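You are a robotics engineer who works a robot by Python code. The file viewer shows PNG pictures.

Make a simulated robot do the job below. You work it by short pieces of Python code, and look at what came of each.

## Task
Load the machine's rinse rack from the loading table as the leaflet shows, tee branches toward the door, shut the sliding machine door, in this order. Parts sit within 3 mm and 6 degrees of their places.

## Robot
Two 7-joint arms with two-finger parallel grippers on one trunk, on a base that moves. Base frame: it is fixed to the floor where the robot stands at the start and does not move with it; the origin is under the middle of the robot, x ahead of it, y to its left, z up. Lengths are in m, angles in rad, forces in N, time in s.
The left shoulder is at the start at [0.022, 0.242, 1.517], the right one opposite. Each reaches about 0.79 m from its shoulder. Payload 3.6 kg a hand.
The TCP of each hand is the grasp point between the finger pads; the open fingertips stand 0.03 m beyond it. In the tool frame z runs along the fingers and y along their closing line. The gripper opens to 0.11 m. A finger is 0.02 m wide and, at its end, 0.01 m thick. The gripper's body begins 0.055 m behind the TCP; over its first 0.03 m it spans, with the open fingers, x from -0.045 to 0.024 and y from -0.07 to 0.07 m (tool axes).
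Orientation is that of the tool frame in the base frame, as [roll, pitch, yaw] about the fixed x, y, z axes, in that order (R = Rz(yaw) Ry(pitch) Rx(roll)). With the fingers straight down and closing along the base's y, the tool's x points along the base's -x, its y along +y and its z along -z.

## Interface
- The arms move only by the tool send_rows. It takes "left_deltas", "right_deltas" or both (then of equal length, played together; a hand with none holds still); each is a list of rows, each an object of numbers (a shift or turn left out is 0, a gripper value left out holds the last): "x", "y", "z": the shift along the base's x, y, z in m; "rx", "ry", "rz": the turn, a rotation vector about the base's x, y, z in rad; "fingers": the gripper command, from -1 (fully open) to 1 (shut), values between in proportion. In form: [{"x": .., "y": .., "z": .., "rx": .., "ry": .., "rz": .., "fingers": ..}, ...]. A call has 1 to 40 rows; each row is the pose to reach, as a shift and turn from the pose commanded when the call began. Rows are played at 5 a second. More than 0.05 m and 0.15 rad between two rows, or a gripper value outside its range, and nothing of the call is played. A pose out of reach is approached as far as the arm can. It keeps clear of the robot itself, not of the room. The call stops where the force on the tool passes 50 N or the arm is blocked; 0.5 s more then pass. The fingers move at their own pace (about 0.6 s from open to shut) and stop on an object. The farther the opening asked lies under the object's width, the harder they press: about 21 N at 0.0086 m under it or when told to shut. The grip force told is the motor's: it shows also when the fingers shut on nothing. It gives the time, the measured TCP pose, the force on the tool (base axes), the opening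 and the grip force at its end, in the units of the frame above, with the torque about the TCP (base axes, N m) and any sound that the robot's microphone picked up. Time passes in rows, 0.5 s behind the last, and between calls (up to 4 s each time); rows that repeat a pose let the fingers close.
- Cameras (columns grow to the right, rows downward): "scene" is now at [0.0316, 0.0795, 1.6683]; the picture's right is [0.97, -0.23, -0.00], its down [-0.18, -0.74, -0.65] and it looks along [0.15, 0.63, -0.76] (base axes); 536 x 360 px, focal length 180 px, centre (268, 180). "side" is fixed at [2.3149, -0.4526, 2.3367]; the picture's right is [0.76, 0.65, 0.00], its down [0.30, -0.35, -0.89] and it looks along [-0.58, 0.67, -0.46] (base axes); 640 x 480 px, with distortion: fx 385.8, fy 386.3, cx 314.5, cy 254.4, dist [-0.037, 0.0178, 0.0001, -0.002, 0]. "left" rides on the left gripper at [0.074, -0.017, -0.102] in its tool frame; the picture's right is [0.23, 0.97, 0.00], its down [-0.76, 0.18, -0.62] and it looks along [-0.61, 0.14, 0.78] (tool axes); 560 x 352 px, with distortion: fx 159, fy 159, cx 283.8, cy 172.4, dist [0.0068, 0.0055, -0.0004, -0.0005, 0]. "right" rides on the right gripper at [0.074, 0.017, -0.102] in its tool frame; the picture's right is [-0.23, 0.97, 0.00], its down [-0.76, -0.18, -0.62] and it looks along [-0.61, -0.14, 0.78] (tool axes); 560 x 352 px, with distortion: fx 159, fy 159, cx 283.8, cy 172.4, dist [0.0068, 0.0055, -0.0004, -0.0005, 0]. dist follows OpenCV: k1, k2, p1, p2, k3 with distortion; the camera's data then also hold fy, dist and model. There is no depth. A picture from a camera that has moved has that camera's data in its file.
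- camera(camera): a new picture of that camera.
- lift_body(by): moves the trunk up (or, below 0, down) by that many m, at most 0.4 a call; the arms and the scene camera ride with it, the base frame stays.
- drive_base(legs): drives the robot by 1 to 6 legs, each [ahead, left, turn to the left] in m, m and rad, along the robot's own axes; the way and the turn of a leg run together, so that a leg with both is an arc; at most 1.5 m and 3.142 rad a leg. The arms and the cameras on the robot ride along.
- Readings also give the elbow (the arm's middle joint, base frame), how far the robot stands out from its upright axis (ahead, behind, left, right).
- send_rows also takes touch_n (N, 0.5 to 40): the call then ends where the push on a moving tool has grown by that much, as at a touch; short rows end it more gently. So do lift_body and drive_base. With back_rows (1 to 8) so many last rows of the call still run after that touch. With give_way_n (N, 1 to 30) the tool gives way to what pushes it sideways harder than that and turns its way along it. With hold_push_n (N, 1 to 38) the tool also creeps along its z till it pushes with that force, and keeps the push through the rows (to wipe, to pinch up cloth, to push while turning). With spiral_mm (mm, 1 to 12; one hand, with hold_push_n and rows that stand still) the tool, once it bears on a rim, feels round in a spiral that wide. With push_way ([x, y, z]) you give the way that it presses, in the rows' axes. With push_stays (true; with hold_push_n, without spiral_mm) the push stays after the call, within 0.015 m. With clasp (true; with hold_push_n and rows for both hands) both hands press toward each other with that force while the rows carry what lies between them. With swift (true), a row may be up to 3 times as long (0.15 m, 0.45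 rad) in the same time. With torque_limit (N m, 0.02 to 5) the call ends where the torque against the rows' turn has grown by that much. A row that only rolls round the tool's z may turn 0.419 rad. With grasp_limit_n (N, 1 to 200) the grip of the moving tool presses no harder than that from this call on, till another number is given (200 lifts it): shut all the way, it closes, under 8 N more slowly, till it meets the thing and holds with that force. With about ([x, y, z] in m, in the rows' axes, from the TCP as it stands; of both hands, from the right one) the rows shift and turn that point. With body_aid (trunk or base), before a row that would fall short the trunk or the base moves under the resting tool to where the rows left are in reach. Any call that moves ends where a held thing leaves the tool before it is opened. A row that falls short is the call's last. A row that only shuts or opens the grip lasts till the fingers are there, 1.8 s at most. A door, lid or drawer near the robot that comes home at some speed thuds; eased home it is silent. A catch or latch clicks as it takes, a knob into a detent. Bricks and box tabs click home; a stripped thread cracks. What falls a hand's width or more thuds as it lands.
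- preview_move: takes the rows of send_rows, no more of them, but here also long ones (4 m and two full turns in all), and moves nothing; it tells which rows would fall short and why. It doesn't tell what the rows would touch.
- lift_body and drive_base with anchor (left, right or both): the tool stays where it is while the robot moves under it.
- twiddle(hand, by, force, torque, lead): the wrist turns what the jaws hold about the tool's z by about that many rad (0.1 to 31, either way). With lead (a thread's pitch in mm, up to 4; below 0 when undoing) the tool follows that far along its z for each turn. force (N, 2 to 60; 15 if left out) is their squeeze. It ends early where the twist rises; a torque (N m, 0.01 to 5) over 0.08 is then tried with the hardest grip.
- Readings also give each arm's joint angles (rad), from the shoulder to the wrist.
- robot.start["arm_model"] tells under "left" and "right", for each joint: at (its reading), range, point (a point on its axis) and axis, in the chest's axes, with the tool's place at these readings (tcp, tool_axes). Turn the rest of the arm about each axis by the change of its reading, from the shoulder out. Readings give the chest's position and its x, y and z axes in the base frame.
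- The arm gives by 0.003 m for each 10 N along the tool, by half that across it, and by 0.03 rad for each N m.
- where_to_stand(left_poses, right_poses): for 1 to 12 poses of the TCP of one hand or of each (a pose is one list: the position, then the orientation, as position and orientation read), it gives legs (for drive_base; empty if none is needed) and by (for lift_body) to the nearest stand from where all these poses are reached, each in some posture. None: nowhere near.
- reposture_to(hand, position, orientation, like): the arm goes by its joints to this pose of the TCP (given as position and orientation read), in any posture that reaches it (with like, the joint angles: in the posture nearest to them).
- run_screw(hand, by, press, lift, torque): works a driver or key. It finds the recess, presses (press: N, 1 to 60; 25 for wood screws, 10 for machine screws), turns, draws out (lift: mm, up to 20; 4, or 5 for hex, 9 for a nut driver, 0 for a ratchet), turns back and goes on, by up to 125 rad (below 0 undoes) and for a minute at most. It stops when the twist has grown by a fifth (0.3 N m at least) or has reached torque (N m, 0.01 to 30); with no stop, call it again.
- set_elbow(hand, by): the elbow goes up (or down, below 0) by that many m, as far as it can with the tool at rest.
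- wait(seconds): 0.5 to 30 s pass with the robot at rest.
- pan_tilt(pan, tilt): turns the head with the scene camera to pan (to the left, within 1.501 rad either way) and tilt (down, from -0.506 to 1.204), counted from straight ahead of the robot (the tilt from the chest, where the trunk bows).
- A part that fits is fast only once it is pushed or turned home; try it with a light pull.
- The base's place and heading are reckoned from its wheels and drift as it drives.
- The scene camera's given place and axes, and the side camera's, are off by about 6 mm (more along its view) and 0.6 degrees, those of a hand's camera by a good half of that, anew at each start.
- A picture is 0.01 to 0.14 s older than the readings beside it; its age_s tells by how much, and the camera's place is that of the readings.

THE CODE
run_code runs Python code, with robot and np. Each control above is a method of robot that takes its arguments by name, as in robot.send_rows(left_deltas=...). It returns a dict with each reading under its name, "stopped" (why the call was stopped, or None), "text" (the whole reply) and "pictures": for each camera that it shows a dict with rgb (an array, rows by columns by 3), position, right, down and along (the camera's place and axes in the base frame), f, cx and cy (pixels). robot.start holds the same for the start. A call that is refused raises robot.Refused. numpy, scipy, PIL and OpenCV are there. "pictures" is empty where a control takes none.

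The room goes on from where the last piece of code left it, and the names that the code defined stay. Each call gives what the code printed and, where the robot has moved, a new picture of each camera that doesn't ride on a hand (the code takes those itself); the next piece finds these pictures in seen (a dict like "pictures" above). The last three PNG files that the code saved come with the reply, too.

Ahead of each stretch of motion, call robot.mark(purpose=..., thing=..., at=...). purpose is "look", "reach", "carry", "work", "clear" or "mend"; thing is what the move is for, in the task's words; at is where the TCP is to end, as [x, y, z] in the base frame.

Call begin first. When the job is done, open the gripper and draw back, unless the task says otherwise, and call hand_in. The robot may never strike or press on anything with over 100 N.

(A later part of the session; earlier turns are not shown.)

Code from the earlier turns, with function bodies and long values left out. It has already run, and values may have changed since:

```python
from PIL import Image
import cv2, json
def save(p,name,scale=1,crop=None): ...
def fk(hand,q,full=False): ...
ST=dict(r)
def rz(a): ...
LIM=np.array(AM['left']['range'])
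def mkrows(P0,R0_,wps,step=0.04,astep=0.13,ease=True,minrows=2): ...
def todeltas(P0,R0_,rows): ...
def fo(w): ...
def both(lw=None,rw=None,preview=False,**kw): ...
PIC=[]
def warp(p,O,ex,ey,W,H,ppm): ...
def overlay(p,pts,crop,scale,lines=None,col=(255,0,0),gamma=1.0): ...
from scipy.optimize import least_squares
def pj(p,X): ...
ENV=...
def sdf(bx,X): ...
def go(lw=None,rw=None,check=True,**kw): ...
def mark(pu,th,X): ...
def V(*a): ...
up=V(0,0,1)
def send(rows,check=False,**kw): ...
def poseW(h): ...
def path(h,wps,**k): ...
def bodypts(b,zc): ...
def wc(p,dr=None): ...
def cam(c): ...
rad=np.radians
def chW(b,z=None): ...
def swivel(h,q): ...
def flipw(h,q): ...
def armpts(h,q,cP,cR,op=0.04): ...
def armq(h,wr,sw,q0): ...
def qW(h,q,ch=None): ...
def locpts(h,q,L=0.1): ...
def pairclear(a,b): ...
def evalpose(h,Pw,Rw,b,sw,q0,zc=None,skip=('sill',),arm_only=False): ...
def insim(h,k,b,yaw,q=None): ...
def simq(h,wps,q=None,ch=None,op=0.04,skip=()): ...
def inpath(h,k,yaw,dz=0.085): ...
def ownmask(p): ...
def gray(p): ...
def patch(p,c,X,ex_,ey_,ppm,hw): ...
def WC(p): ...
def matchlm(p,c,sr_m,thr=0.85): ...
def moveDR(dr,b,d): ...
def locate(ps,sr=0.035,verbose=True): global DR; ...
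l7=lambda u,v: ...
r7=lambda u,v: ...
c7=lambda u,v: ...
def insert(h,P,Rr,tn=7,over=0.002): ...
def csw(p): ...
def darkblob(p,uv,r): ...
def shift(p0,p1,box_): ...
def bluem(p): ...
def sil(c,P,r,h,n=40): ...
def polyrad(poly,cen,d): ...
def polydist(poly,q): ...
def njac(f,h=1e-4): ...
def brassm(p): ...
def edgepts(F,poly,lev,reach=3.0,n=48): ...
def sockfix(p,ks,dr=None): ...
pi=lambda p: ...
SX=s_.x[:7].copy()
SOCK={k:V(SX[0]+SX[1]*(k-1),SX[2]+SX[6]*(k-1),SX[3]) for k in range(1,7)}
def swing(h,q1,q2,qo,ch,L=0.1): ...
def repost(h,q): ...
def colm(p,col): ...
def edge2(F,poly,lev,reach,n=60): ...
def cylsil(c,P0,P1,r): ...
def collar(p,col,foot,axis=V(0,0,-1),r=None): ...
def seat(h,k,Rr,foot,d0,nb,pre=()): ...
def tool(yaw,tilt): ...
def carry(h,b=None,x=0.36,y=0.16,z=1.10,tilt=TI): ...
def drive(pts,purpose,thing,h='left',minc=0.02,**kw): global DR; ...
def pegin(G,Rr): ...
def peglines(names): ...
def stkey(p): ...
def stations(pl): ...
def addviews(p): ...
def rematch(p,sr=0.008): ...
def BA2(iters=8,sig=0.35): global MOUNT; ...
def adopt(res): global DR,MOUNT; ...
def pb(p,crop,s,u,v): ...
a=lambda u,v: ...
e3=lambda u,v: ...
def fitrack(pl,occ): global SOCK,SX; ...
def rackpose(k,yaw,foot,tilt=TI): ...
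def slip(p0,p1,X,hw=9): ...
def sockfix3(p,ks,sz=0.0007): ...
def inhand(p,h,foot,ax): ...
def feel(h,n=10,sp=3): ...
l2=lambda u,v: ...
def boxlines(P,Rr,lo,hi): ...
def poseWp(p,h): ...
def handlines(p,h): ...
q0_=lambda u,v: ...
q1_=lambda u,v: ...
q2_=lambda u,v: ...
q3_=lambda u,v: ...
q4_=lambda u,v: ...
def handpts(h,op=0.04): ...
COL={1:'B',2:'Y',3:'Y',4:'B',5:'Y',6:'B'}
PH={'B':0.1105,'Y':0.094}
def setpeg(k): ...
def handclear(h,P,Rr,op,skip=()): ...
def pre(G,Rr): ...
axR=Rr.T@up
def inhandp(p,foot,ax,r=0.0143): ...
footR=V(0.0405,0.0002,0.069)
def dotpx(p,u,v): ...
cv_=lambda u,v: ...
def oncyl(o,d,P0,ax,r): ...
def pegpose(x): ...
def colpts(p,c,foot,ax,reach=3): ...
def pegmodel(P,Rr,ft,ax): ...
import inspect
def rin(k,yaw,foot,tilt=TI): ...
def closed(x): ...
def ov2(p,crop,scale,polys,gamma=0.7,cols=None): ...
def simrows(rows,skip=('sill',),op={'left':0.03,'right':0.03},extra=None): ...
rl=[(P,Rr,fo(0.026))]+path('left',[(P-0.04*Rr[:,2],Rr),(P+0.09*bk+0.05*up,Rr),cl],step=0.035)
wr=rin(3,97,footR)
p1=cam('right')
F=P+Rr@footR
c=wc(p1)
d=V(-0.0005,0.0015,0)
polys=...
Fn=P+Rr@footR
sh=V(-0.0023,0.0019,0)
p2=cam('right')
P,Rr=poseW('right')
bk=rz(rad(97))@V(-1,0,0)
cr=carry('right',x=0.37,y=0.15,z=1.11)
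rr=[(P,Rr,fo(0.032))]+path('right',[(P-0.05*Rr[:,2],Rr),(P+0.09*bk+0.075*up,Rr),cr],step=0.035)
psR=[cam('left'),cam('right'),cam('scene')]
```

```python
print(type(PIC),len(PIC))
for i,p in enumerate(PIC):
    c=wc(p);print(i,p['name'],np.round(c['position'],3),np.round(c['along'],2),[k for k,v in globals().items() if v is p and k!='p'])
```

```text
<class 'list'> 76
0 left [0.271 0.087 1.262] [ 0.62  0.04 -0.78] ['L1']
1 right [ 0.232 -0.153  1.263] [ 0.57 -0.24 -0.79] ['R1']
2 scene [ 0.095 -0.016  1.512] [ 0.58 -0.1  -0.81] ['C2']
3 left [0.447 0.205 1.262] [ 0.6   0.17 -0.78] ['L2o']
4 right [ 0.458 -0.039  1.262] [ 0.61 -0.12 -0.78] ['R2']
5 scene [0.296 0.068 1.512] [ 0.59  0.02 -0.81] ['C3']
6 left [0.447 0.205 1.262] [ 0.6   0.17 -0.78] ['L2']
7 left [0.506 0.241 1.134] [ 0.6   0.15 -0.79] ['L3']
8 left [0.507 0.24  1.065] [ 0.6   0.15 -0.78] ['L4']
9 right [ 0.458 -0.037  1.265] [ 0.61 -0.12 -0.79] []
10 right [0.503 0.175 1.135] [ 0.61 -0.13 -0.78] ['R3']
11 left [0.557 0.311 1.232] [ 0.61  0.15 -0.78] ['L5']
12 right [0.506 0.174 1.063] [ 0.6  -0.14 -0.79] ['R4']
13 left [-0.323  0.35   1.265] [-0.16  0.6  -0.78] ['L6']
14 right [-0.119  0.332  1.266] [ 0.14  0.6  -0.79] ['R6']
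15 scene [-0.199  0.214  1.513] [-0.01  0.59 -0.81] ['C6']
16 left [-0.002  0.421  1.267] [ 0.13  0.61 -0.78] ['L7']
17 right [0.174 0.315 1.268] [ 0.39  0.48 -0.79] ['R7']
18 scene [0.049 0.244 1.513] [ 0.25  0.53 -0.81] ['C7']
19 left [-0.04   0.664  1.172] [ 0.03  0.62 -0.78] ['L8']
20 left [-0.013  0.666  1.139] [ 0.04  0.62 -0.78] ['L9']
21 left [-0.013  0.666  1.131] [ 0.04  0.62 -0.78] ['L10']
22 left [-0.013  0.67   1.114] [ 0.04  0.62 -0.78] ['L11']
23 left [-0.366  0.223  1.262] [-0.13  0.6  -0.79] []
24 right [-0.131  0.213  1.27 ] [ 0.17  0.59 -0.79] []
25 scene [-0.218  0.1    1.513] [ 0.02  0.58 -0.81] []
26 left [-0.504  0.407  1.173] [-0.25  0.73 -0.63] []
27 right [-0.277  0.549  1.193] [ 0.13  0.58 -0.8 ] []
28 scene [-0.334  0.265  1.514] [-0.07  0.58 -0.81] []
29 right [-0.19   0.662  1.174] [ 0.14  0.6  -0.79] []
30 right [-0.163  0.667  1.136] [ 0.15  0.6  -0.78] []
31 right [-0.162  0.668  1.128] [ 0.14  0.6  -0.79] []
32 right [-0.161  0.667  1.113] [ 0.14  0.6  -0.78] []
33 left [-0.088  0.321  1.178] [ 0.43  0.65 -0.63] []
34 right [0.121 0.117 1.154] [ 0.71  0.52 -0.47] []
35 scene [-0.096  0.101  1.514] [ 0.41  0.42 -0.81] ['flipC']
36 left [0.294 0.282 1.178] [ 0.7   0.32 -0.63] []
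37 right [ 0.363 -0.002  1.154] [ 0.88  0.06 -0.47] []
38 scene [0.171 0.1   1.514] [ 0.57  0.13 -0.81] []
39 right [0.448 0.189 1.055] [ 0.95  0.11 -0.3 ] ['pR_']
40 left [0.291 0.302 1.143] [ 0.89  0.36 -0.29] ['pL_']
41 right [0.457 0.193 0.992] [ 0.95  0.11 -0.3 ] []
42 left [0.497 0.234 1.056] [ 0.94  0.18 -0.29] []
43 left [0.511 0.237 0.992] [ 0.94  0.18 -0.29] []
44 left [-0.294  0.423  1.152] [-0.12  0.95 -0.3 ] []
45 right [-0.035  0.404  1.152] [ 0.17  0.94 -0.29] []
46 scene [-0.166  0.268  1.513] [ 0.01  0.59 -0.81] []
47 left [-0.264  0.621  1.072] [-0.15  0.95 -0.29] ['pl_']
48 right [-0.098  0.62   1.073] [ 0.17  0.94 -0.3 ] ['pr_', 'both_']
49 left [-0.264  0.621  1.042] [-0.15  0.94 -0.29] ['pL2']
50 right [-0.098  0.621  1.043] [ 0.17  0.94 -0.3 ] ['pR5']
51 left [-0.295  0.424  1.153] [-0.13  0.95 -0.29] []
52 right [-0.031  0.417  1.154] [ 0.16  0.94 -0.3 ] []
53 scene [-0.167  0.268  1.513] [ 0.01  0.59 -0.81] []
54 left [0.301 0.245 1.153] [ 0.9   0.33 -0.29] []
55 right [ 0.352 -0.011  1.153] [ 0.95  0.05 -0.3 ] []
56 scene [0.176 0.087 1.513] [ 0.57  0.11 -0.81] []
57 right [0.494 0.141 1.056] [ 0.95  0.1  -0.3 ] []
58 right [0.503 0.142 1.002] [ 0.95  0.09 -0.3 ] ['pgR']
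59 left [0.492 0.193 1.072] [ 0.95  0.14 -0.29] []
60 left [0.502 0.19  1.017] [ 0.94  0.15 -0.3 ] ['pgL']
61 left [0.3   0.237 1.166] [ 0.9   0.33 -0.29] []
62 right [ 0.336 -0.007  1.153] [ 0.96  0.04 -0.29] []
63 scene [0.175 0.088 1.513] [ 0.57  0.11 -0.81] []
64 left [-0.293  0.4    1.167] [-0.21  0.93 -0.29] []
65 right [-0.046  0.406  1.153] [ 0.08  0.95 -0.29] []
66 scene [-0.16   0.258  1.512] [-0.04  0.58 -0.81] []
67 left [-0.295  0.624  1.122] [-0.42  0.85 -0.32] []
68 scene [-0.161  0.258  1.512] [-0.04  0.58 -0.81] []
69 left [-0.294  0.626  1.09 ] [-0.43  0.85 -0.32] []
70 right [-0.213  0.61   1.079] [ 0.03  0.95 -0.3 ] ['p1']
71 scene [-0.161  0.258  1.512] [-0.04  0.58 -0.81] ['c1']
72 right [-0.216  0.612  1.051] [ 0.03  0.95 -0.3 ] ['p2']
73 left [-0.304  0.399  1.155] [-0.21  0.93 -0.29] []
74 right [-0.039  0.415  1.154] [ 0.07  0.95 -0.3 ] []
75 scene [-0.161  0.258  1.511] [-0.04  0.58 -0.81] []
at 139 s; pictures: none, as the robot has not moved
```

```python
def sheet(ims,cols):
    h=max(i.shape[0] for i in ims);w=max(i.shape[1] for i in ims);rows=(len(ims)+cols-1)//cols
    S=np.zeros((rows*h,cols*w,3),np.uint8)
    for k,i in enumerate(ims): S[(k//cols)*h:(k//cols)*h+i.shape[0],(k%cols)*w:(k%cols)*w+i.shape[1]]=i
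    return S
Image.fromarray(sheet([PIC[i]['rgb'] for i in (4,5,6,7,9,10,11,12,38)],3)).save('a.png')
Image.fromarray(sheet([PIC[i]['rgb'] for i in (39,40,41,42,43,57,58,59,60)],3)).save('b.png')
sd=robot.camera(camera='side')['pictures']['side'];save(sd,'c.png',6,(25,310,225,460))
```

```text
at 139 s; pictures: a.png, b.png, c.png
```

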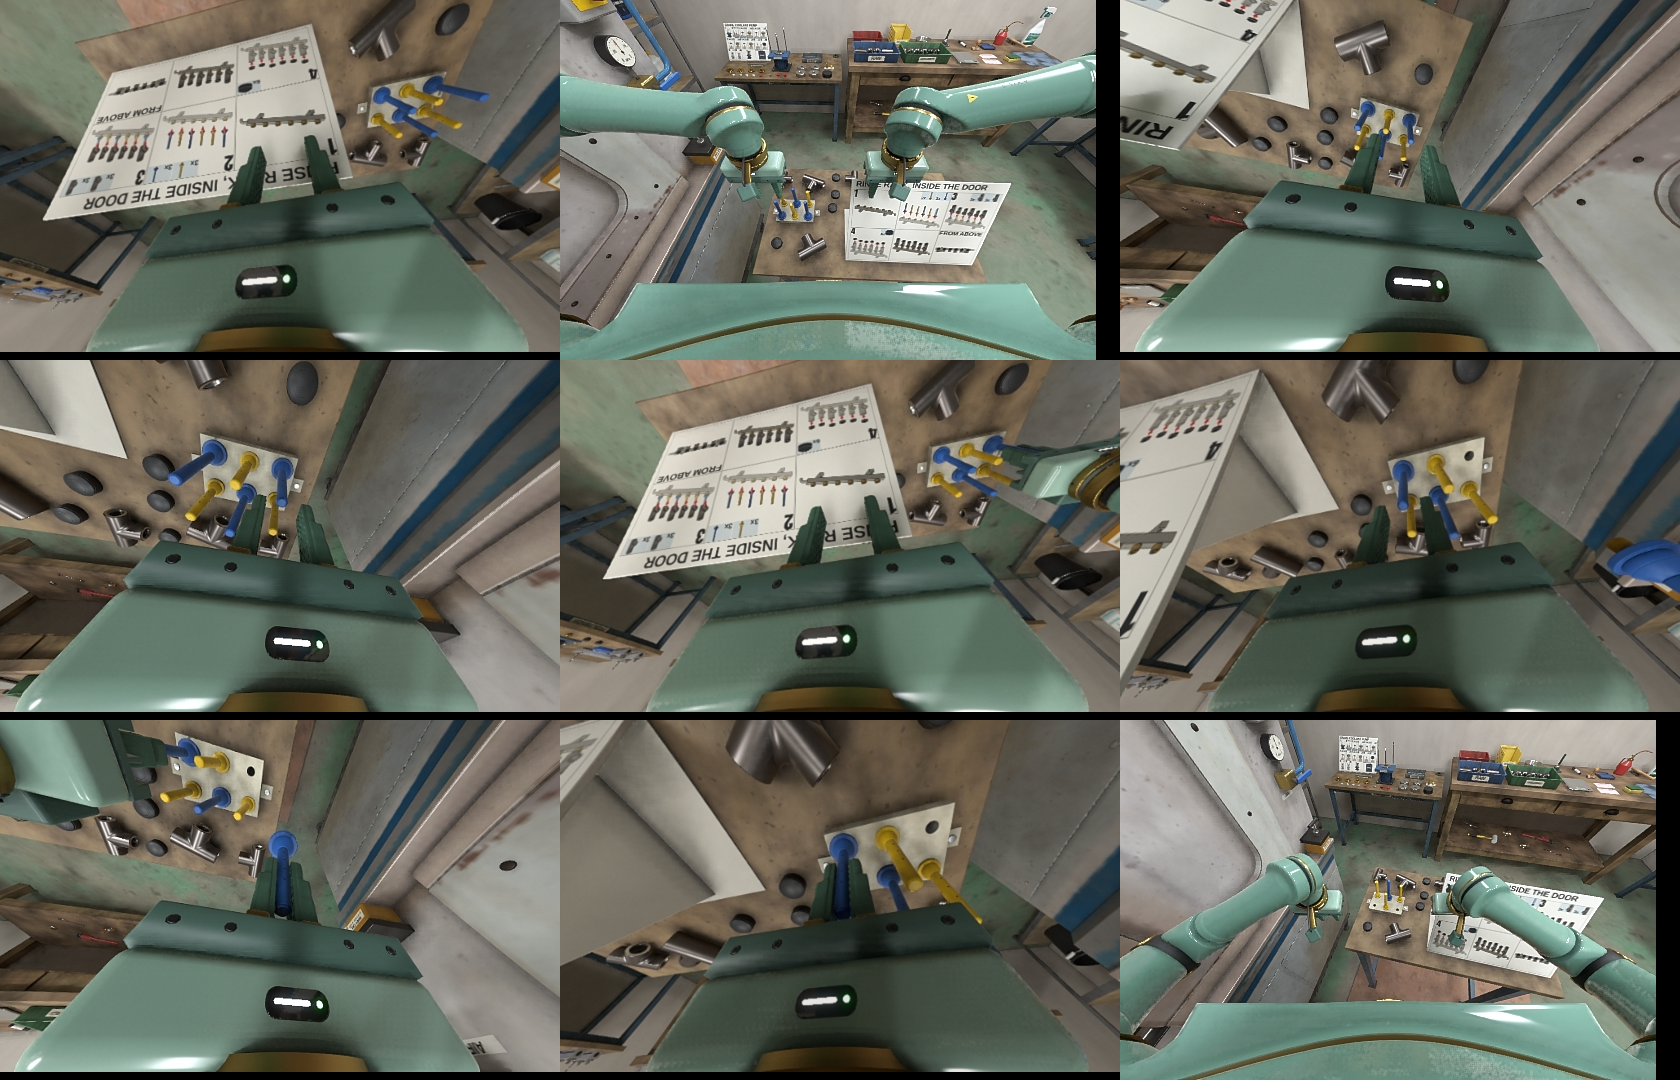

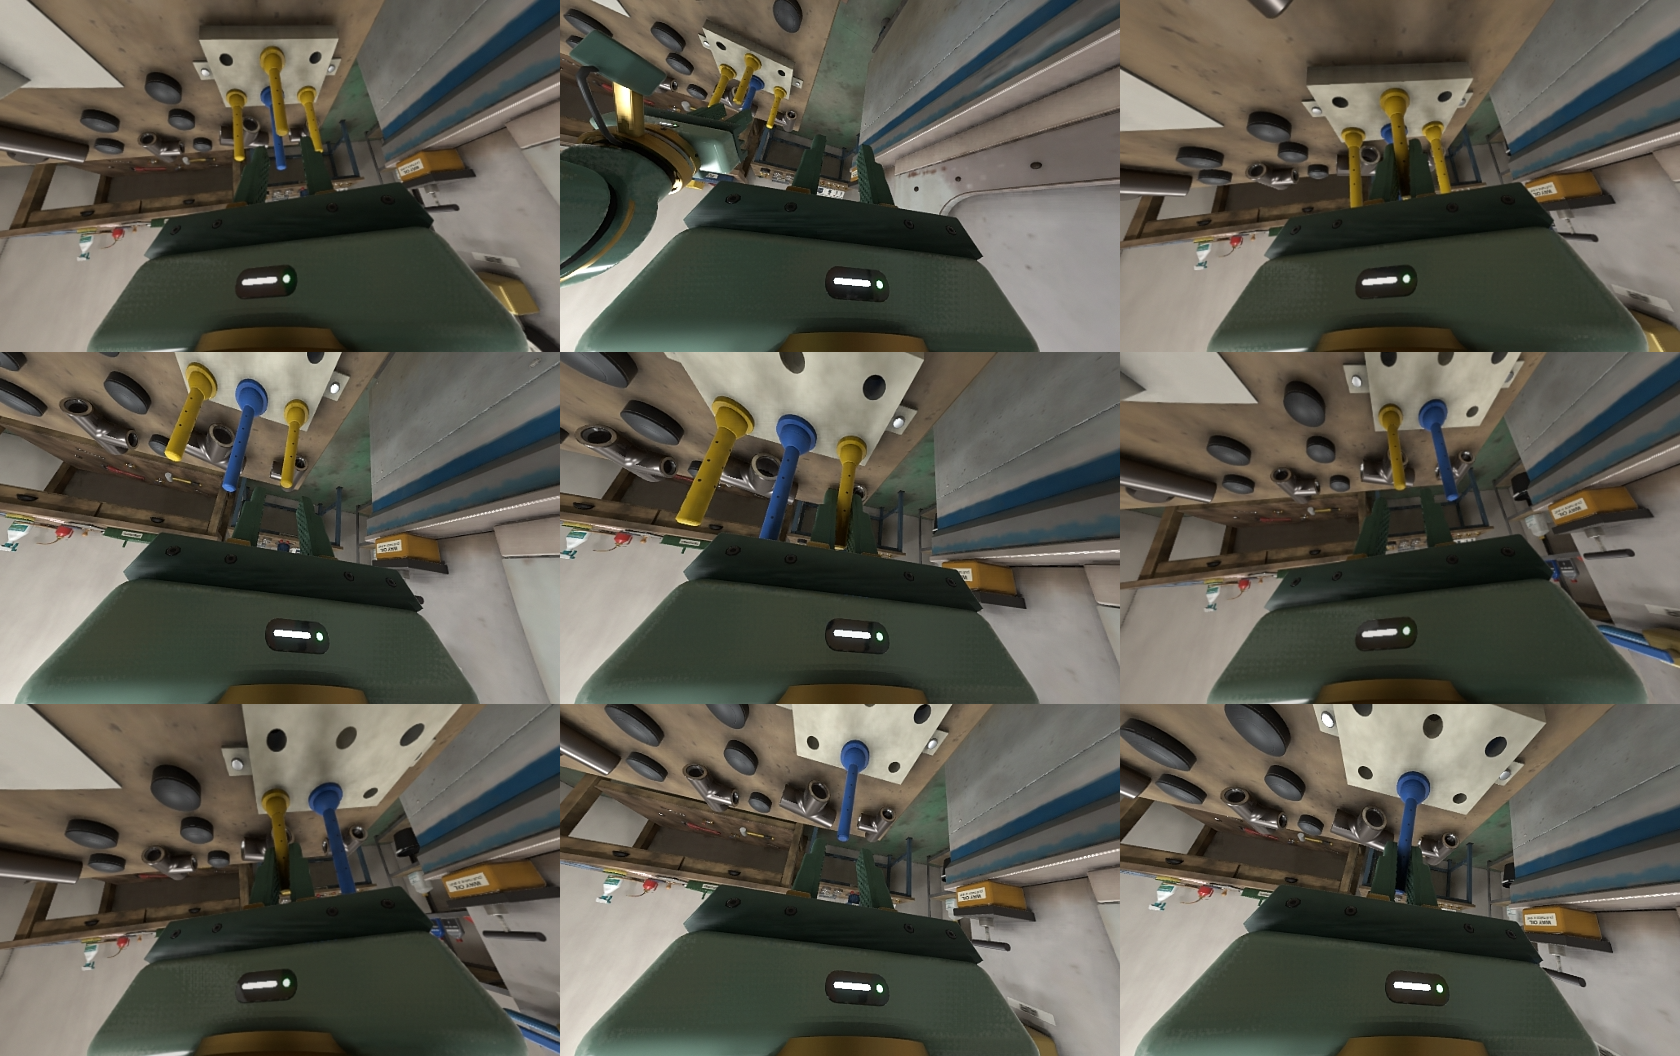

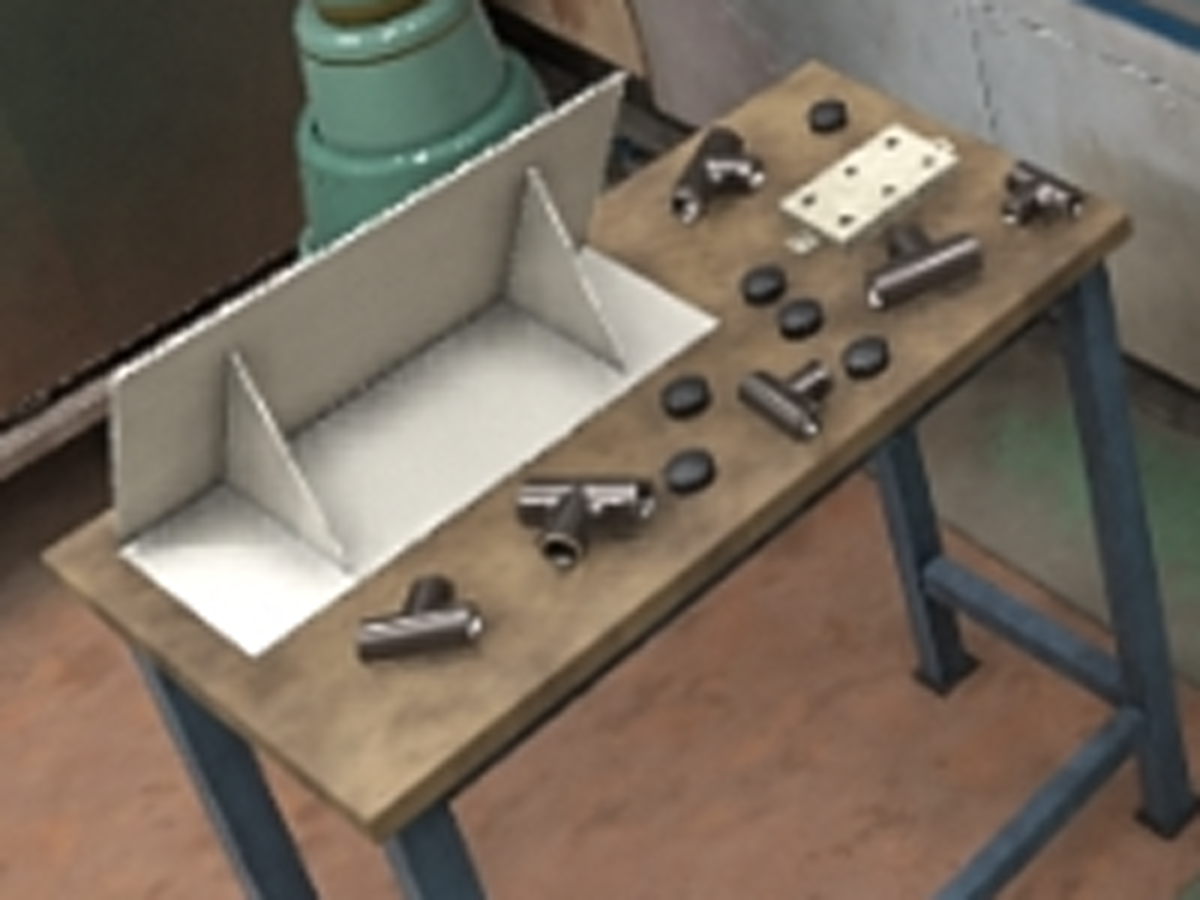

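```python
ZT=0.859
T0={1:(0.456,0.142),2:(0.753,0.286),3:(0.736,0.154),4:(0.764,-0.023),5:(0.712,-0.177),6:(0.718,-0.324)}
sd['name']='side'
def topv(p,c,z,s=0.16,ppm=1600):
    return warp(wc(p),V(c[0]+s/2,c[1]+s/2,z),V(0,-1,0),V(-1,0,0),s,s,ppm)
def lab(im,t):
    im=(255*(im/255.)**0.75).astype(np.uint8).copy();cv2.putText(im,str(t),(4,16),0,0.5,(255,255,0),1);return im
use={1:[0,2,5,6,38,56,54],2:[5,6,7,11,56,59,4],3:[5,6,7,11,56,59,9],4:[6,7,11,10,42,59,57],5:[6,7,10,12,39,57,17],6:[10,12,39,57,58,17,18]}
ims=[]
for k in range(1,7):
    ims+=[lab(topv(PIC[i],T0[k],ZT+0.016,ppm=1400),'T%d #%d'%(k,i)) for i in use[k]]+[lab(topv(sd,T0[k],ZT+0.016,ppm=1400),'side')]
Image.fromarray(sheet(ims,8)).save('a.png')
```

```text
at 139 s; pictures: a.png
```

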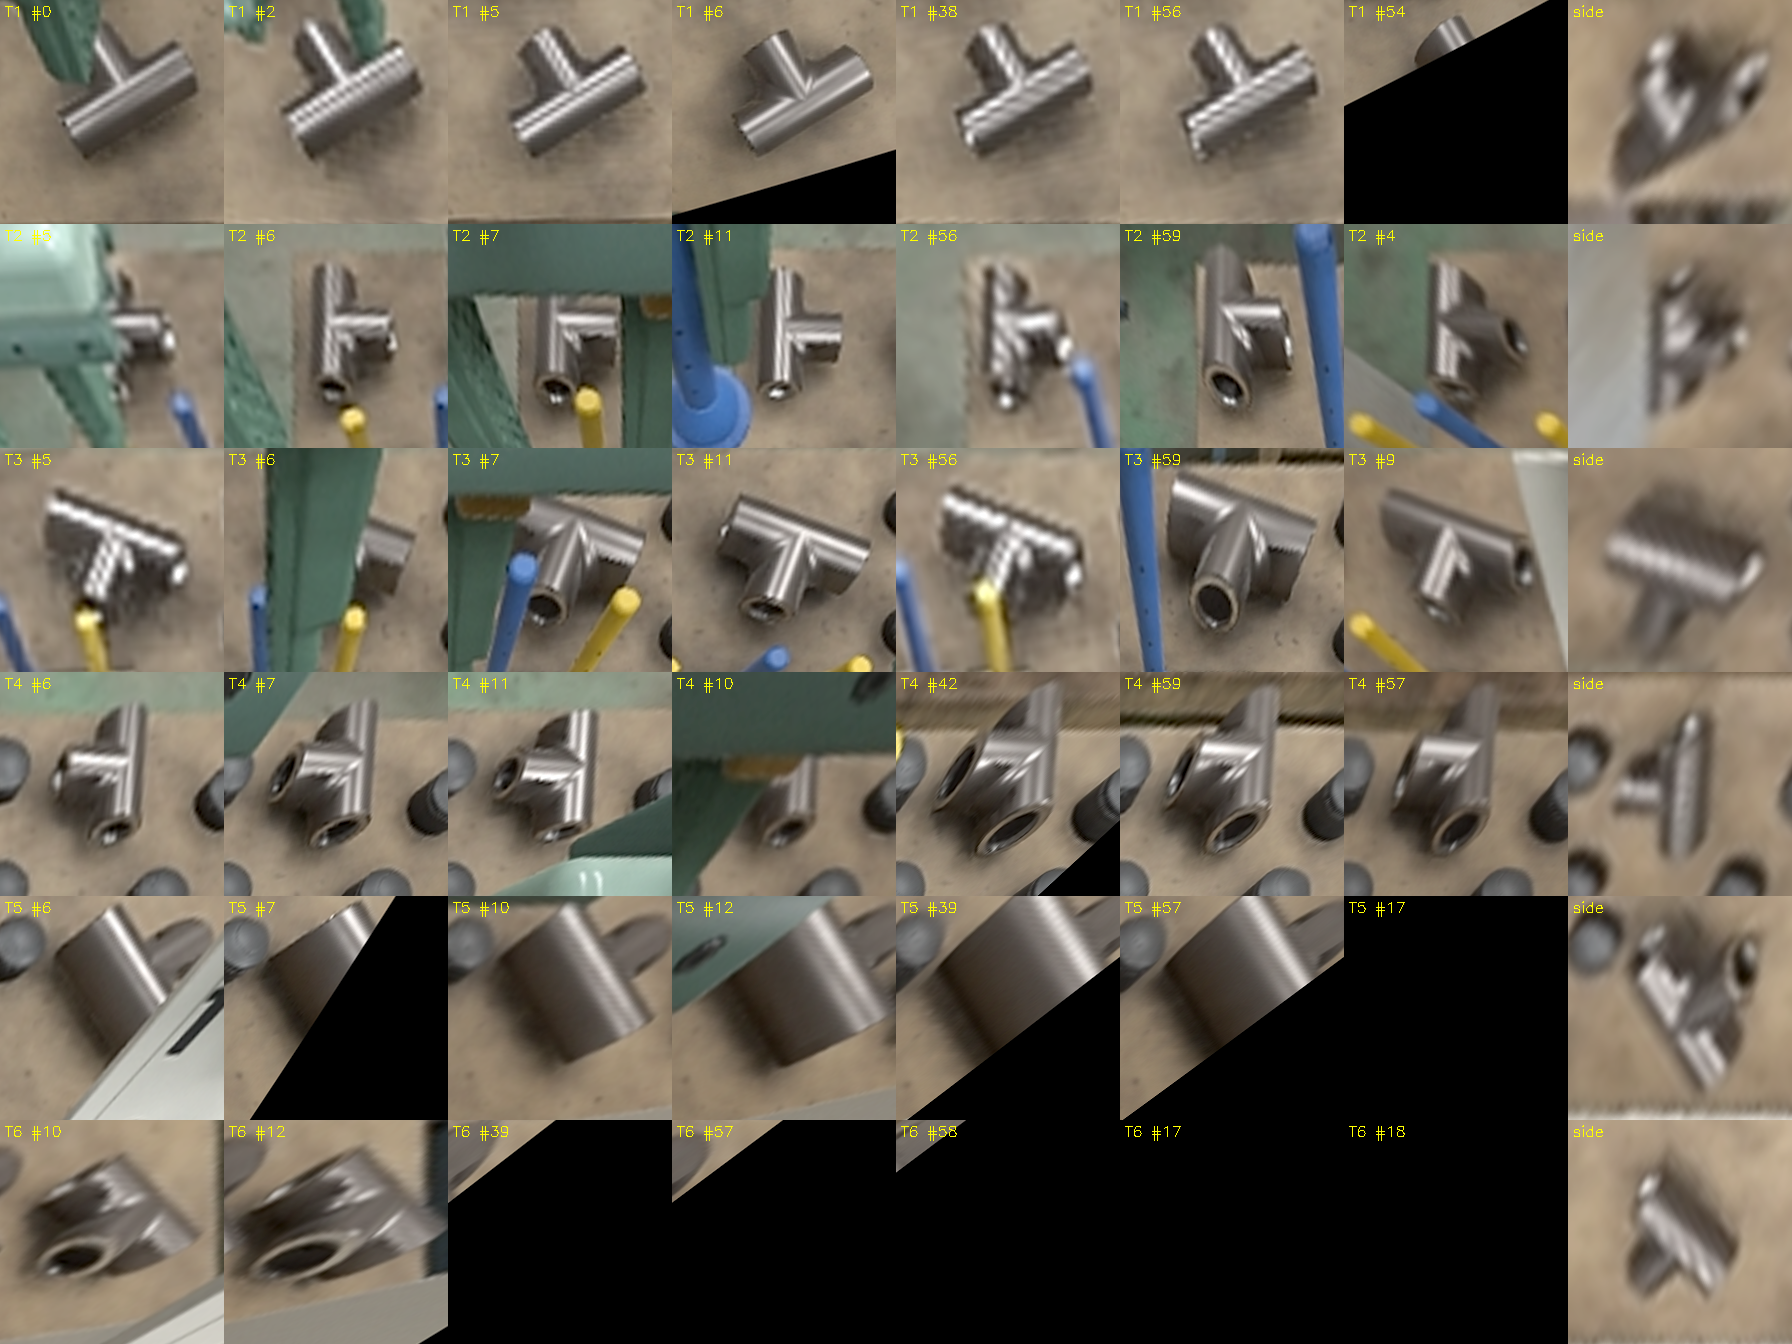

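```python
def teecontour(c,C,ax,br,r,a,b,rb=None,n=14):
    """3D contour points (and a second point for the normal) of a tee seen from camera c"""
    rb=rb or r;o=np.array(c['position']);pts=[];nrm=[]
    for A,d,lo,hi,rr_,m in ((C,ax,-a,a,r,2*n),(C,br,r*0.7,b,rb,n)):
        v=o-A;v=v-(v@d)*d;D=np.linalg.norm(v);v/=D;s=np.cross(d,v);al=np.arccos(min(rr_/D,1))
        for sg in (1,-1):
            e=np.cos(al)*v+sg*np.sin(al)*s
            for t in np.linspace(lo+0.003,hi-0.003,m): pts.append(A+t*d+rr_*e);nrm.append(e)
        for t,sg in ((lo,-1),(hi,1)):
            if d is br and sg<0: continue
            facing=sg*((o-A-t*d)@d)>0
            for ph in np.linspace(-np.pi,np.pi,2*n,endpoint=False):
                e=np.cos(ph)*v+np.sin(ph)*s
                if (abs(ph)>al)==facing:
                    X=A+t*d+rr_*e;tg=np.cross(d,e);nn=np.cross(tg,X-o);nn/=np.linalg.norm(nn);nn*=np.sign(nn@(e+sg*d*1.0) if facing else nn@(e+sg*d));pts.append(X);nrm.append(nn)
    pts=np.array(pts);nrm=np.array(nrm);uv=pj(c,pts)[0]
    hs=[cylsil(c,C-a*ax,C+a*ax,r*0.93).astype(np.float32),cylsil(c,C,C+b*br,rb*0.93).astype(np.float32)]
    keep=np.array([max(cv2.pointPolygonTest(h_.reshape(-1,1,2),(float(q[0]),float(q[1])),True) for h_ in hs)<0.35 for q in uv])
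    return pts[keep],nrm[keep]
def snap(p,uv,n2,reach,F=None):
    F=cv2.GaussianBlur(np.log(p['rgb'].astype(np.float32)+15),(0,0),0.5) if F is None else F
    ts=np.arange(-reach-0.5,reach+0.51,0.25);X=uv[:,None]+ts[None,:,None]*n2[:,None]
    S=cv2.remap(F,X[...,0].astype(np.float32),X[...,1].astype(np.float32),cv2.INTER_CUBIC)
    S=np.concatenate([S.mean(2,keepdims=True),4*(S[...,:1]-S[...,2:])],2)
    g=np.linalg.norm(S[:,4:]-S[:,:-4],axis=2);tt=ts[2:-2];g=g*np.exp(-0.5*(tt/(1.3*reach))**2)
    j=g.argmax(1);H_,W_=F.shape[:2];ok=(g.max(1)>0.08)&(j>0)&(j<len(tt)-1)&(uv[:,0]>3)&(uv[:,1]>3)&(uv[:,0]<W_-4)&(uv[:,1]<H_-4)
    return uv+tt[j][:,None]*n2,ok
def notrobot(p,uv):
    im=p['rgb'].astype(int);g=((im[...,1]-im[...,0]>6)|(im[...,2]-im[...,0]>30)|(im[...,1]-im[...,2]>70)).astype(np.uint8);g=cv2.dilate(cv2.erode(g,np.ones((2,2))),np.ones((6,6)))
    q=np.round(uv).astype(int);q[:,0]=q[:,0].clip(0,g.shape[1]-1);q[:,1]=q[:,1].clip(0,g.shape[0]-1);return g[q[:,1],q[:,0]]==0
def flat(x,dim):
    br=V(np.cos(x[2]),np.sin(x[2]),0);return V(x[0],x[1],ZT+dim[0]),np.cross(up,br),br
def fittee(pics,x0,dim,free=False,reaches=(3,2,1.2,1.0)):
    x=np.r_[x0,dim];cs=[wc(p) for p in pics]
    for reach in reaches:
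        C,ax,br=flat(x,x[3:]);obs=[]
        for p,c in zip(pics,cs):
            X,N=teecontour(c,C,ax,br,*x[3:]);uv=pj(c,X)[0];n2=pj(c,X+0.0005*N)[0]-uv;n2/=np.linalg.norm(n2,axis=1)[:,None]
            q,ok=snap(p,uv,n2,reach);ok&=notrobot(p,uv)
            L=(X-C)@np.array([ax,br,np.cross(ax,br)]).T
            obs.append((c,L[ok],q[ok],n2[ok]))
        d0=x[3:].copy()
        def f(y):
            dm=y[3:] if free else d0;C,ax,br=flat(y,dm);M=np.array([ax,br,np.cross(ax,br)]);out=[]
            for c,L,q,n2 in obs:
                if not len(L): continue
                isb=L[:,1]>d0[0]*1.02;S=np.where(isb[:,None],[dm[0]/d0[0],dm[2]/d0[2],dm[0]/d0[0]],[dm[1]/d0[1],dm[0]/d0[0],dm[0]/d0[0]])
                out.append(((pj(c,C+(L*S)@M)[0]-q)*n2).sum(1))
            return np.concatenate(out)
        y0=x if free else x[:3];s_=least_squares(f,y0,jac=njac(f),loss='cauchy',f_scale=0.4,x_scale=np.array([.001,.001,.02,.001,.001,.001])[:len(y0)]);x[:len(y0)]=s_.x
    return x,round(float(np.median(np.abs(s_.fun))),2),len(s_.fun)
def showtee(p,C,ax,br,dim,size=260,half=None,c=None):
    c=c or wc(p);X,N=teecontour(c,C,ax,br,*dim,n=24);uv=pj(c,X)[0];m=(uv.max(0)+uv.min(0))/2;hw=half or (uv.max(0)-uv.min(0)).max()*0.65+2;s=size/(2*hw)
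    A=np.array([[s,0,size/2-s*m[0]],[0,s,size/2-s*m[1]]]);im=cv2.warpAffine(p['rgb'],A,(size,size),flags=cv2.INTER_CUBIC);im=(255*(im/255.)**0.75).astype(np.uint8)
    for q in uv: cv2.circle(im,tuple(np.round((A@np.r_[q,1])*16).astype(int)),12,(255,0,0),-1,cv2.LINE_AA,4)
    return im
DIM={'L':V(0.0168,0.048,0.048),'S':V(0.0135,0.040,0.040)}
TX={1:V(0.4656,0.127,rad(32.5)),2:V(0.757,0.287,rad(-95)),3:V(0.7496,0.1454,rad(157)),4:V(0.772,-0.0266,rad(88)),5:V(0.726,-0.186,rad(-57)),6:V(0.726,-0.335,rad(135))}
TS={1:'L',2:'S',3:'L',4:'S',5:'L',6:'S'}
use={1:[0,4,5,6,10,12],2:[4,6,7,11,59,60],3:[7,9,11,59,60,57],4:[6,7,11,42,59,57],5:[6,7,10,12,39,57],6:[10,12]}
ims=[];fits={}
for k in range(1,7):
    r_=fittee([PIC[i] for i in use[k]],TX[k],DIM[TS[k]],free=True);fits[k]=r_[0];print(k,np.round(r_[0],4),round(np.degrees(r_[0][2]),1),r_[1:])
    ims+=[showtee(PIC[i],*flat(r_[0],r_[0][3:]),r_[0][3:]) for i in use[k]]
Image.fromarray(sheet(ims,6)).save('a.png')
```

```text
1 [0.4633 0.1303 0.5539 0.0179 0.0467 0.0491] 31.7 (0.21, 492)
2 [ 0.7577  0.2882 -1.7278  0.0126  0.034   0.0401] -99.0 (0.34, 460)
3 [0.7431 0.1503 2.814  0.0172 0.0456 0.0375] 161.2 (0.25, 498)
4 [ 0.7703 -0.0262  1.5364  0.0129  0.0368  0.0371] 88.0 (0.29, 502)
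5 [ 0.7252 -0.1807 -1.0023  0.0174  0.047   0.0542] -57.4 (0.24, 415)
6 [ 0.7264 -0.3314  2.4334  0.0142  0.0363  0.0265] 139.4 (0.26, 154)
at 139 s; pictures: a.png
```

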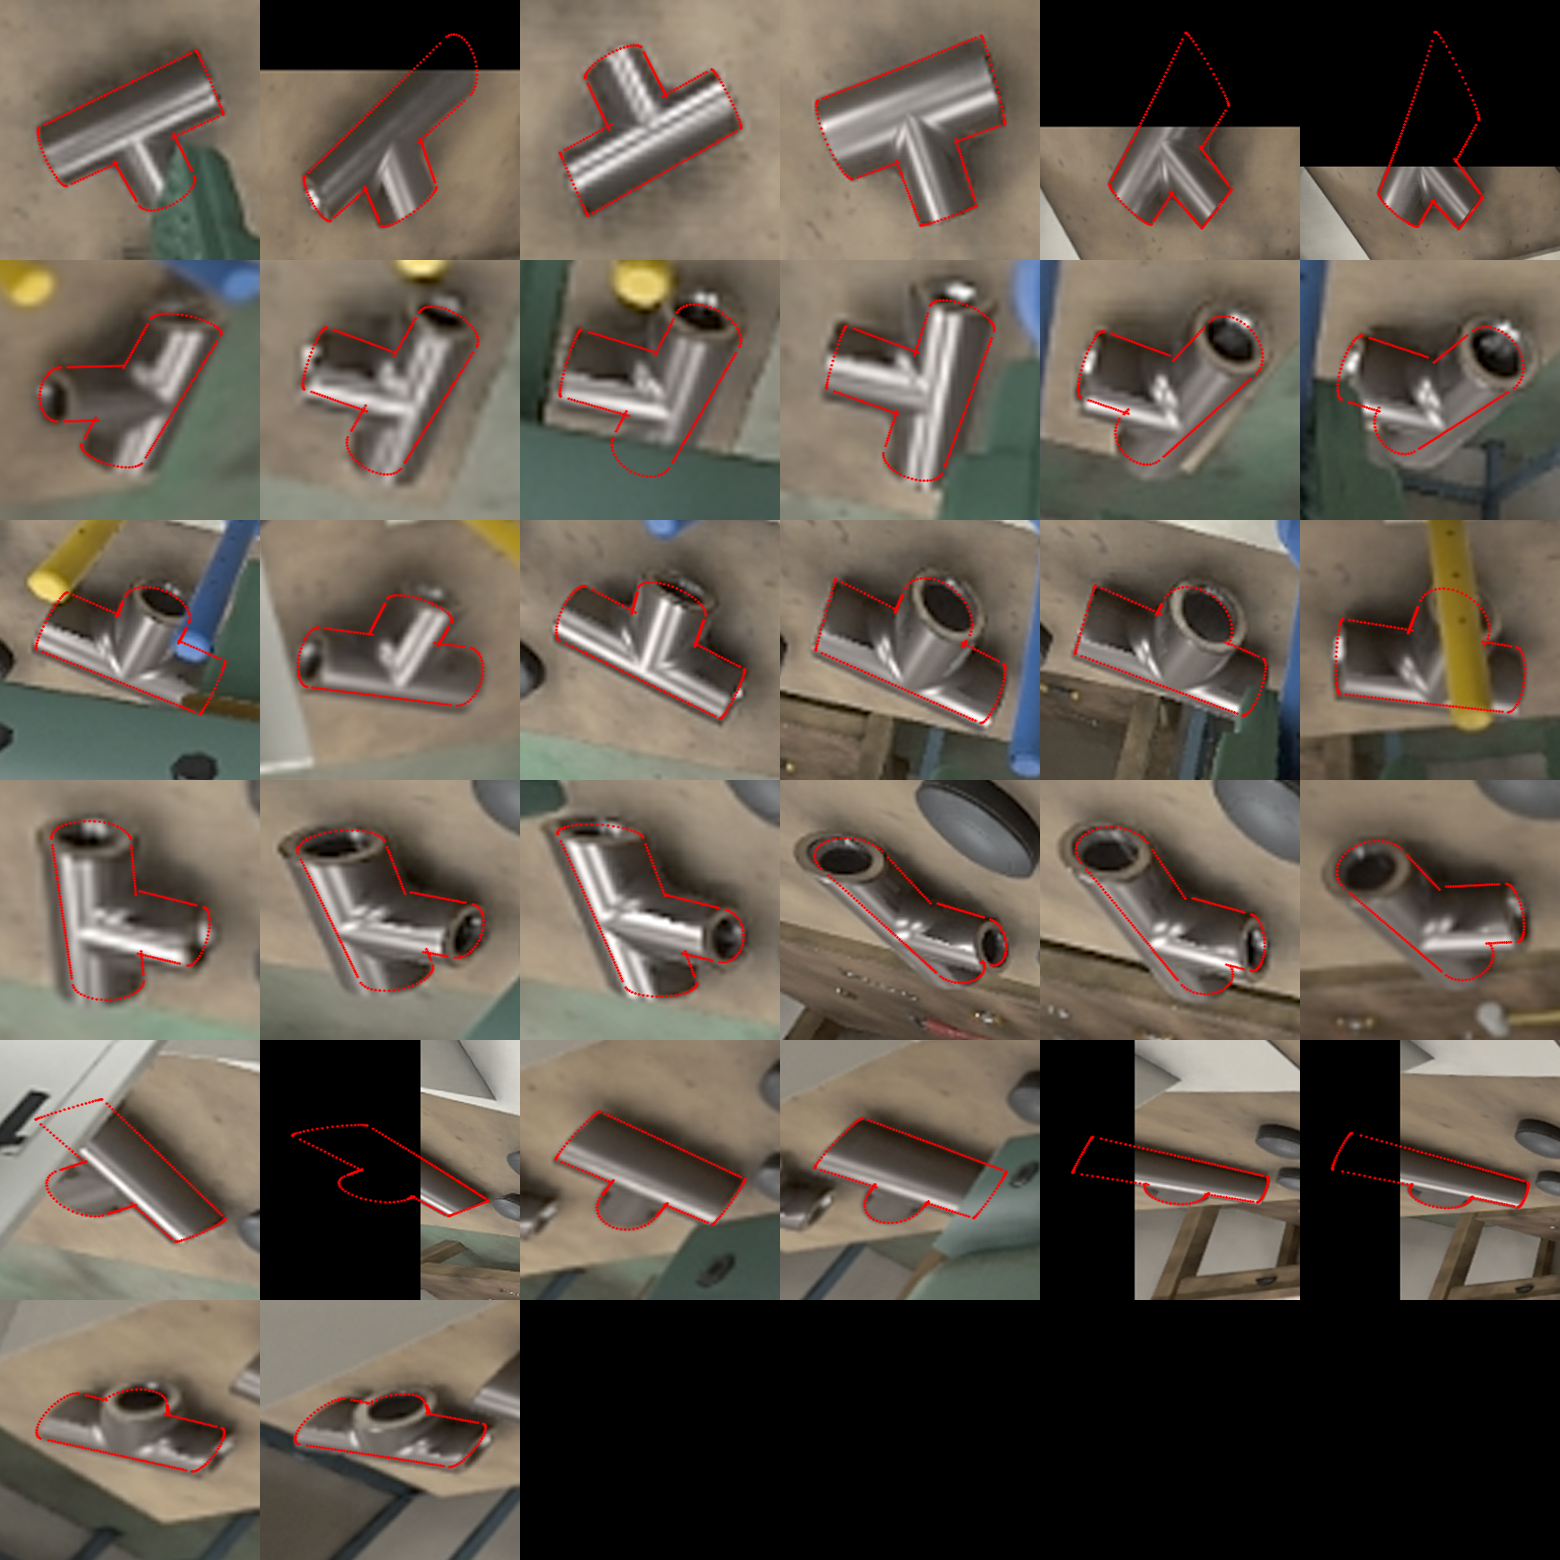

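```python
DIM={'L':V(0.0178,0.047,0.049),'S':V(0.0146,0.0385,0.040)}
TX={1:fits[1][:3],2:V(0.7555,0.288,rad(-98)),3:V(0.7425,0.1503,rad(161)),4:V(0.7705,-0.028,rad(88)),5:fits[5][:3],6:fits[6][:3]}
ims=[]
for k in range(1,7):
    r_=fittee([PIC[i] for i in use[k]],TX[k],DIM[TS[k]],reaches=(1.0,0.8));TX[k]=r_[0][:3];print(k,np.round(r_[0],4),round(np.degrees(r_[0][2]),1),r_[1:])
    if k in (2,3,4,6): ims+=[showtee(PIC[i],*flat(r_[0],r_[0][3:]),r_[0][3:]) for i in use[k]]
Image.fromarray(sheet(ims,6)).save('a.png')
print(LIM)
for h in ('left','right'):
    P,Rr,pts,axs=fk(h,np.zeros(7),True);print(h,np.round(pts,3),np.round(axs,2),P,np.round(Rr,2))
for k in ['table','leaflet','ribs','leg0','leg1','leg2','leg3','bar0','bar1','bar2','bench1','bench2','tank','fittings','handle','wallR']: print(k,ENV[k])
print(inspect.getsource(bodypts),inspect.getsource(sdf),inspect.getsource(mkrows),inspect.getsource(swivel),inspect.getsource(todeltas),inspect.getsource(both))
print(robot.start['chest position'],robot.start['chest axes'],ST['chest position'],ST['robot x, y, heading'])
```

```text
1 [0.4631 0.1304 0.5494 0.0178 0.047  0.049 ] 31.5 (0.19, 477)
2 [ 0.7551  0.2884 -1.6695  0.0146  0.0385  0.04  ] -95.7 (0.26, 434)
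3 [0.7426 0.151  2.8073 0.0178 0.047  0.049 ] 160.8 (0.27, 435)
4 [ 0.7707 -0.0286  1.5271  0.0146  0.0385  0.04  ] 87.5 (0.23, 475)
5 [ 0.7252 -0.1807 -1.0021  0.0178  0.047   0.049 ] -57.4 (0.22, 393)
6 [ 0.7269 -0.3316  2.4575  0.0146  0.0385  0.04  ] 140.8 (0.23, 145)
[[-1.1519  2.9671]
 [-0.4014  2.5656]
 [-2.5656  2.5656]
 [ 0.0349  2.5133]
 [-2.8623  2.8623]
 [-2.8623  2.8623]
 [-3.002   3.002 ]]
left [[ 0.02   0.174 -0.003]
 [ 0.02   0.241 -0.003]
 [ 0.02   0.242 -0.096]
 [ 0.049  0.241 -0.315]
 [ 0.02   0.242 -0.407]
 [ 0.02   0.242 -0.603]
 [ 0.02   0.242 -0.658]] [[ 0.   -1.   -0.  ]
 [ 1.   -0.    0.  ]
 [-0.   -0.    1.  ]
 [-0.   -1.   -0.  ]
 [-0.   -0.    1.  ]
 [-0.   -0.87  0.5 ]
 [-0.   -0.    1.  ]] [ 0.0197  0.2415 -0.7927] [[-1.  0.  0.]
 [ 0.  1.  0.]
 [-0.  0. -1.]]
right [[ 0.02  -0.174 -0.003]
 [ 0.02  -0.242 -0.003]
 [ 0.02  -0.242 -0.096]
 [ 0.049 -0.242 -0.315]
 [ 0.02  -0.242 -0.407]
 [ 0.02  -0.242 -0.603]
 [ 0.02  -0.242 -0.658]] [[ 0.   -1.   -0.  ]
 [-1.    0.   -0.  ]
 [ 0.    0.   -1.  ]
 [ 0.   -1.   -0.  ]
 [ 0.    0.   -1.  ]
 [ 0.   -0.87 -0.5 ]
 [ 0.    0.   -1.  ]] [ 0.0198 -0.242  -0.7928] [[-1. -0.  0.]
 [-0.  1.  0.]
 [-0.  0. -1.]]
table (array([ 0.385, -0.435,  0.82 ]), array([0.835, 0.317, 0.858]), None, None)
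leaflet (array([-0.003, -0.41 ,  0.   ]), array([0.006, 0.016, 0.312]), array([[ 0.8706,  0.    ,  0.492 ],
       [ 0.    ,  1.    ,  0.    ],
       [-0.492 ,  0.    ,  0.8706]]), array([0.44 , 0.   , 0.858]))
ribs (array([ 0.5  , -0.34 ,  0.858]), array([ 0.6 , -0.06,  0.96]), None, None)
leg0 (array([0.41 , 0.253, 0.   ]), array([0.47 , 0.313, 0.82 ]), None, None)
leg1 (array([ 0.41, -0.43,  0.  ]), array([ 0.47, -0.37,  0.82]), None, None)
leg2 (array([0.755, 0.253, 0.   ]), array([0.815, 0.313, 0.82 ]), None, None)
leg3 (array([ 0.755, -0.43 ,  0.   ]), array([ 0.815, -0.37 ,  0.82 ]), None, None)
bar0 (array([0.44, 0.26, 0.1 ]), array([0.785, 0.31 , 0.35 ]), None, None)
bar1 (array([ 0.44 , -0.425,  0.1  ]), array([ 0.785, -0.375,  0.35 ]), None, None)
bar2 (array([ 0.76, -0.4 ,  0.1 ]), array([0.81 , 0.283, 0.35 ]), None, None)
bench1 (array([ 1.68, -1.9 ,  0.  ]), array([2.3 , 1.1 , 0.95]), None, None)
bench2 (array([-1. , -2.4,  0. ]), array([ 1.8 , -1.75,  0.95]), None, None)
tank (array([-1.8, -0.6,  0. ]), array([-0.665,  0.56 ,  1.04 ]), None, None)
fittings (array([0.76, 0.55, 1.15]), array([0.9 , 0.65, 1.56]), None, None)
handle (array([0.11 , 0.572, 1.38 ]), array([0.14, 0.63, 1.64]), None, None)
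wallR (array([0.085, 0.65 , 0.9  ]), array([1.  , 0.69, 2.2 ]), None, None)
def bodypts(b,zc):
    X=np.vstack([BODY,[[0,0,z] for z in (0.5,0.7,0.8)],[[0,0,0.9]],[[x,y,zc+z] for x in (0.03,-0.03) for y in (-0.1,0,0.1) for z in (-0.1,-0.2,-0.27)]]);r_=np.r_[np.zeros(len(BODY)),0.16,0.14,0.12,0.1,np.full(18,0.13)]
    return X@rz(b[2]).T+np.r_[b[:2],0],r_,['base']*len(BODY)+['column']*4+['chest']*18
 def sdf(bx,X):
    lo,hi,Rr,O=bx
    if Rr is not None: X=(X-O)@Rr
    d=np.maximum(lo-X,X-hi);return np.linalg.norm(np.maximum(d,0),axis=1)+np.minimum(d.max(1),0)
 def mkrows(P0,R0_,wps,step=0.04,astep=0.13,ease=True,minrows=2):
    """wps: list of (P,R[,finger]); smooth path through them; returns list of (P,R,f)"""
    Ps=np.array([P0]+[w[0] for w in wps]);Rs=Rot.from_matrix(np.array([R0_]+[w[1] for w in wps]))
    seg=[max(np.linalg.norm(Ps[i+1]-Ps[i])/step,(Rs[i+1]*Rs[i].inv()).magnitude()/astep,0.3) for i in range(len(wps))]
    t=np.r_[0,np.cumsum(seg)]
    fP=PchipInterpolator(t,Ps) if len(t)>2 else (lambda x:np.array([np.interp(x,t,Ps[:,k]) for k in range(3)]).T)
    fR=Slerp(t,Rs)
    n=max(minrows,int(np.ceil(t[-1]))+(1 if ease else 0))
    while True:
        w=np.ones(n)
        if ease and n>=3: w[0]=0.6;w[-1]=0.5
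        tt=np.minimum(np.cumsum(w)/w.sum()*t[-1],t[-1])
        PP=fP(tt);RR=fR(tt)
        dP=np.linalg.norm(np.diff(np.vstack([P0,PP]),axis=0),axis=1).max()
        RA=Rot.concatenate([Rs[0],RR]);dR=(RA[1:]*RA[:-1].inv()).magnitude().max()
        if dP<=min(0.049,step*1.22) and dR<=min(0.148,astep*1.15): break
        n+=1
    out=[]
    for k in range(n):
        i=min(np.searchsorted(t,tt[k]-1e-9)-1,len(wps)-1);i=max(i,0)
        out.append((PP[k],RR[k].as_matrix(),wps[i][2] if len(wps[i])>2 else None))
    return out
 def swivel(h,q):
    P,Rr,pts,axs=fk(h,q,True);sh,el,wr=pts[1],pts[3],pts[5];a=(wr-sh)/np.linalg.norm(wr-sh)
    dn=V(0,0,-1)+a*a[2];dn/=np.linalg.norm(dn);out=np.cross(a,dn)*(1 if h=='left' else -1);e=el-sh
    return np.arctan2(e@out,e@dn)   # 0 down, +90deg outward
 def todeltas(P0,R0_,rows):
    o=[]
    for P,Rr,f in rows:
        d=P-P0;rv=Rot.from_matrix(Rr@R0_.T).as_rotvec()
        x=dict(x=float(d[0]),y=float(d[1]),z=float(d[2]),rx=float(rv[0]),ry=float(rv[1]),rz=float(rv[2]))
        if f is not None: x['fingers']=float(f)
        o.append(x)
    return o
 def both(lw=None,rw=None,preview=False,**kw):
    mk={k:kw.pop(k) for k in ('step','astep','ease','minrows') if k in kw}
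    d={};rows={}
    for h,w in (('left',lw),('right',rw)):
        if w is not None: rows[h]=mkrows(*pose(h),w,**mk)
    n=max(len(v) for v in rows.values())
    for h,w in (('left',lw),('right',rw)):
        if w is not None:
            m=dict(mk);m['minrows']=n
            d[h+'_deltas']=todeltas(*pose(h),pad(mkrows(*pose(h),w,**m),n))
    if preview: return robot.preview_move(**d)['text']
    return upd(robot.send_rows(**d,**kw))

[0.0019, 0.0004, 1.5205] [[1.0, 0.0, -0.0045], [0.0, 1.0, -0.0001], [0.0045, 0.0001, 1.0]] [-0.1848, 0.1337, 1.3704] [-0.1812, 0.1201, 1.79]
at 139 s; pictures: a.png
```

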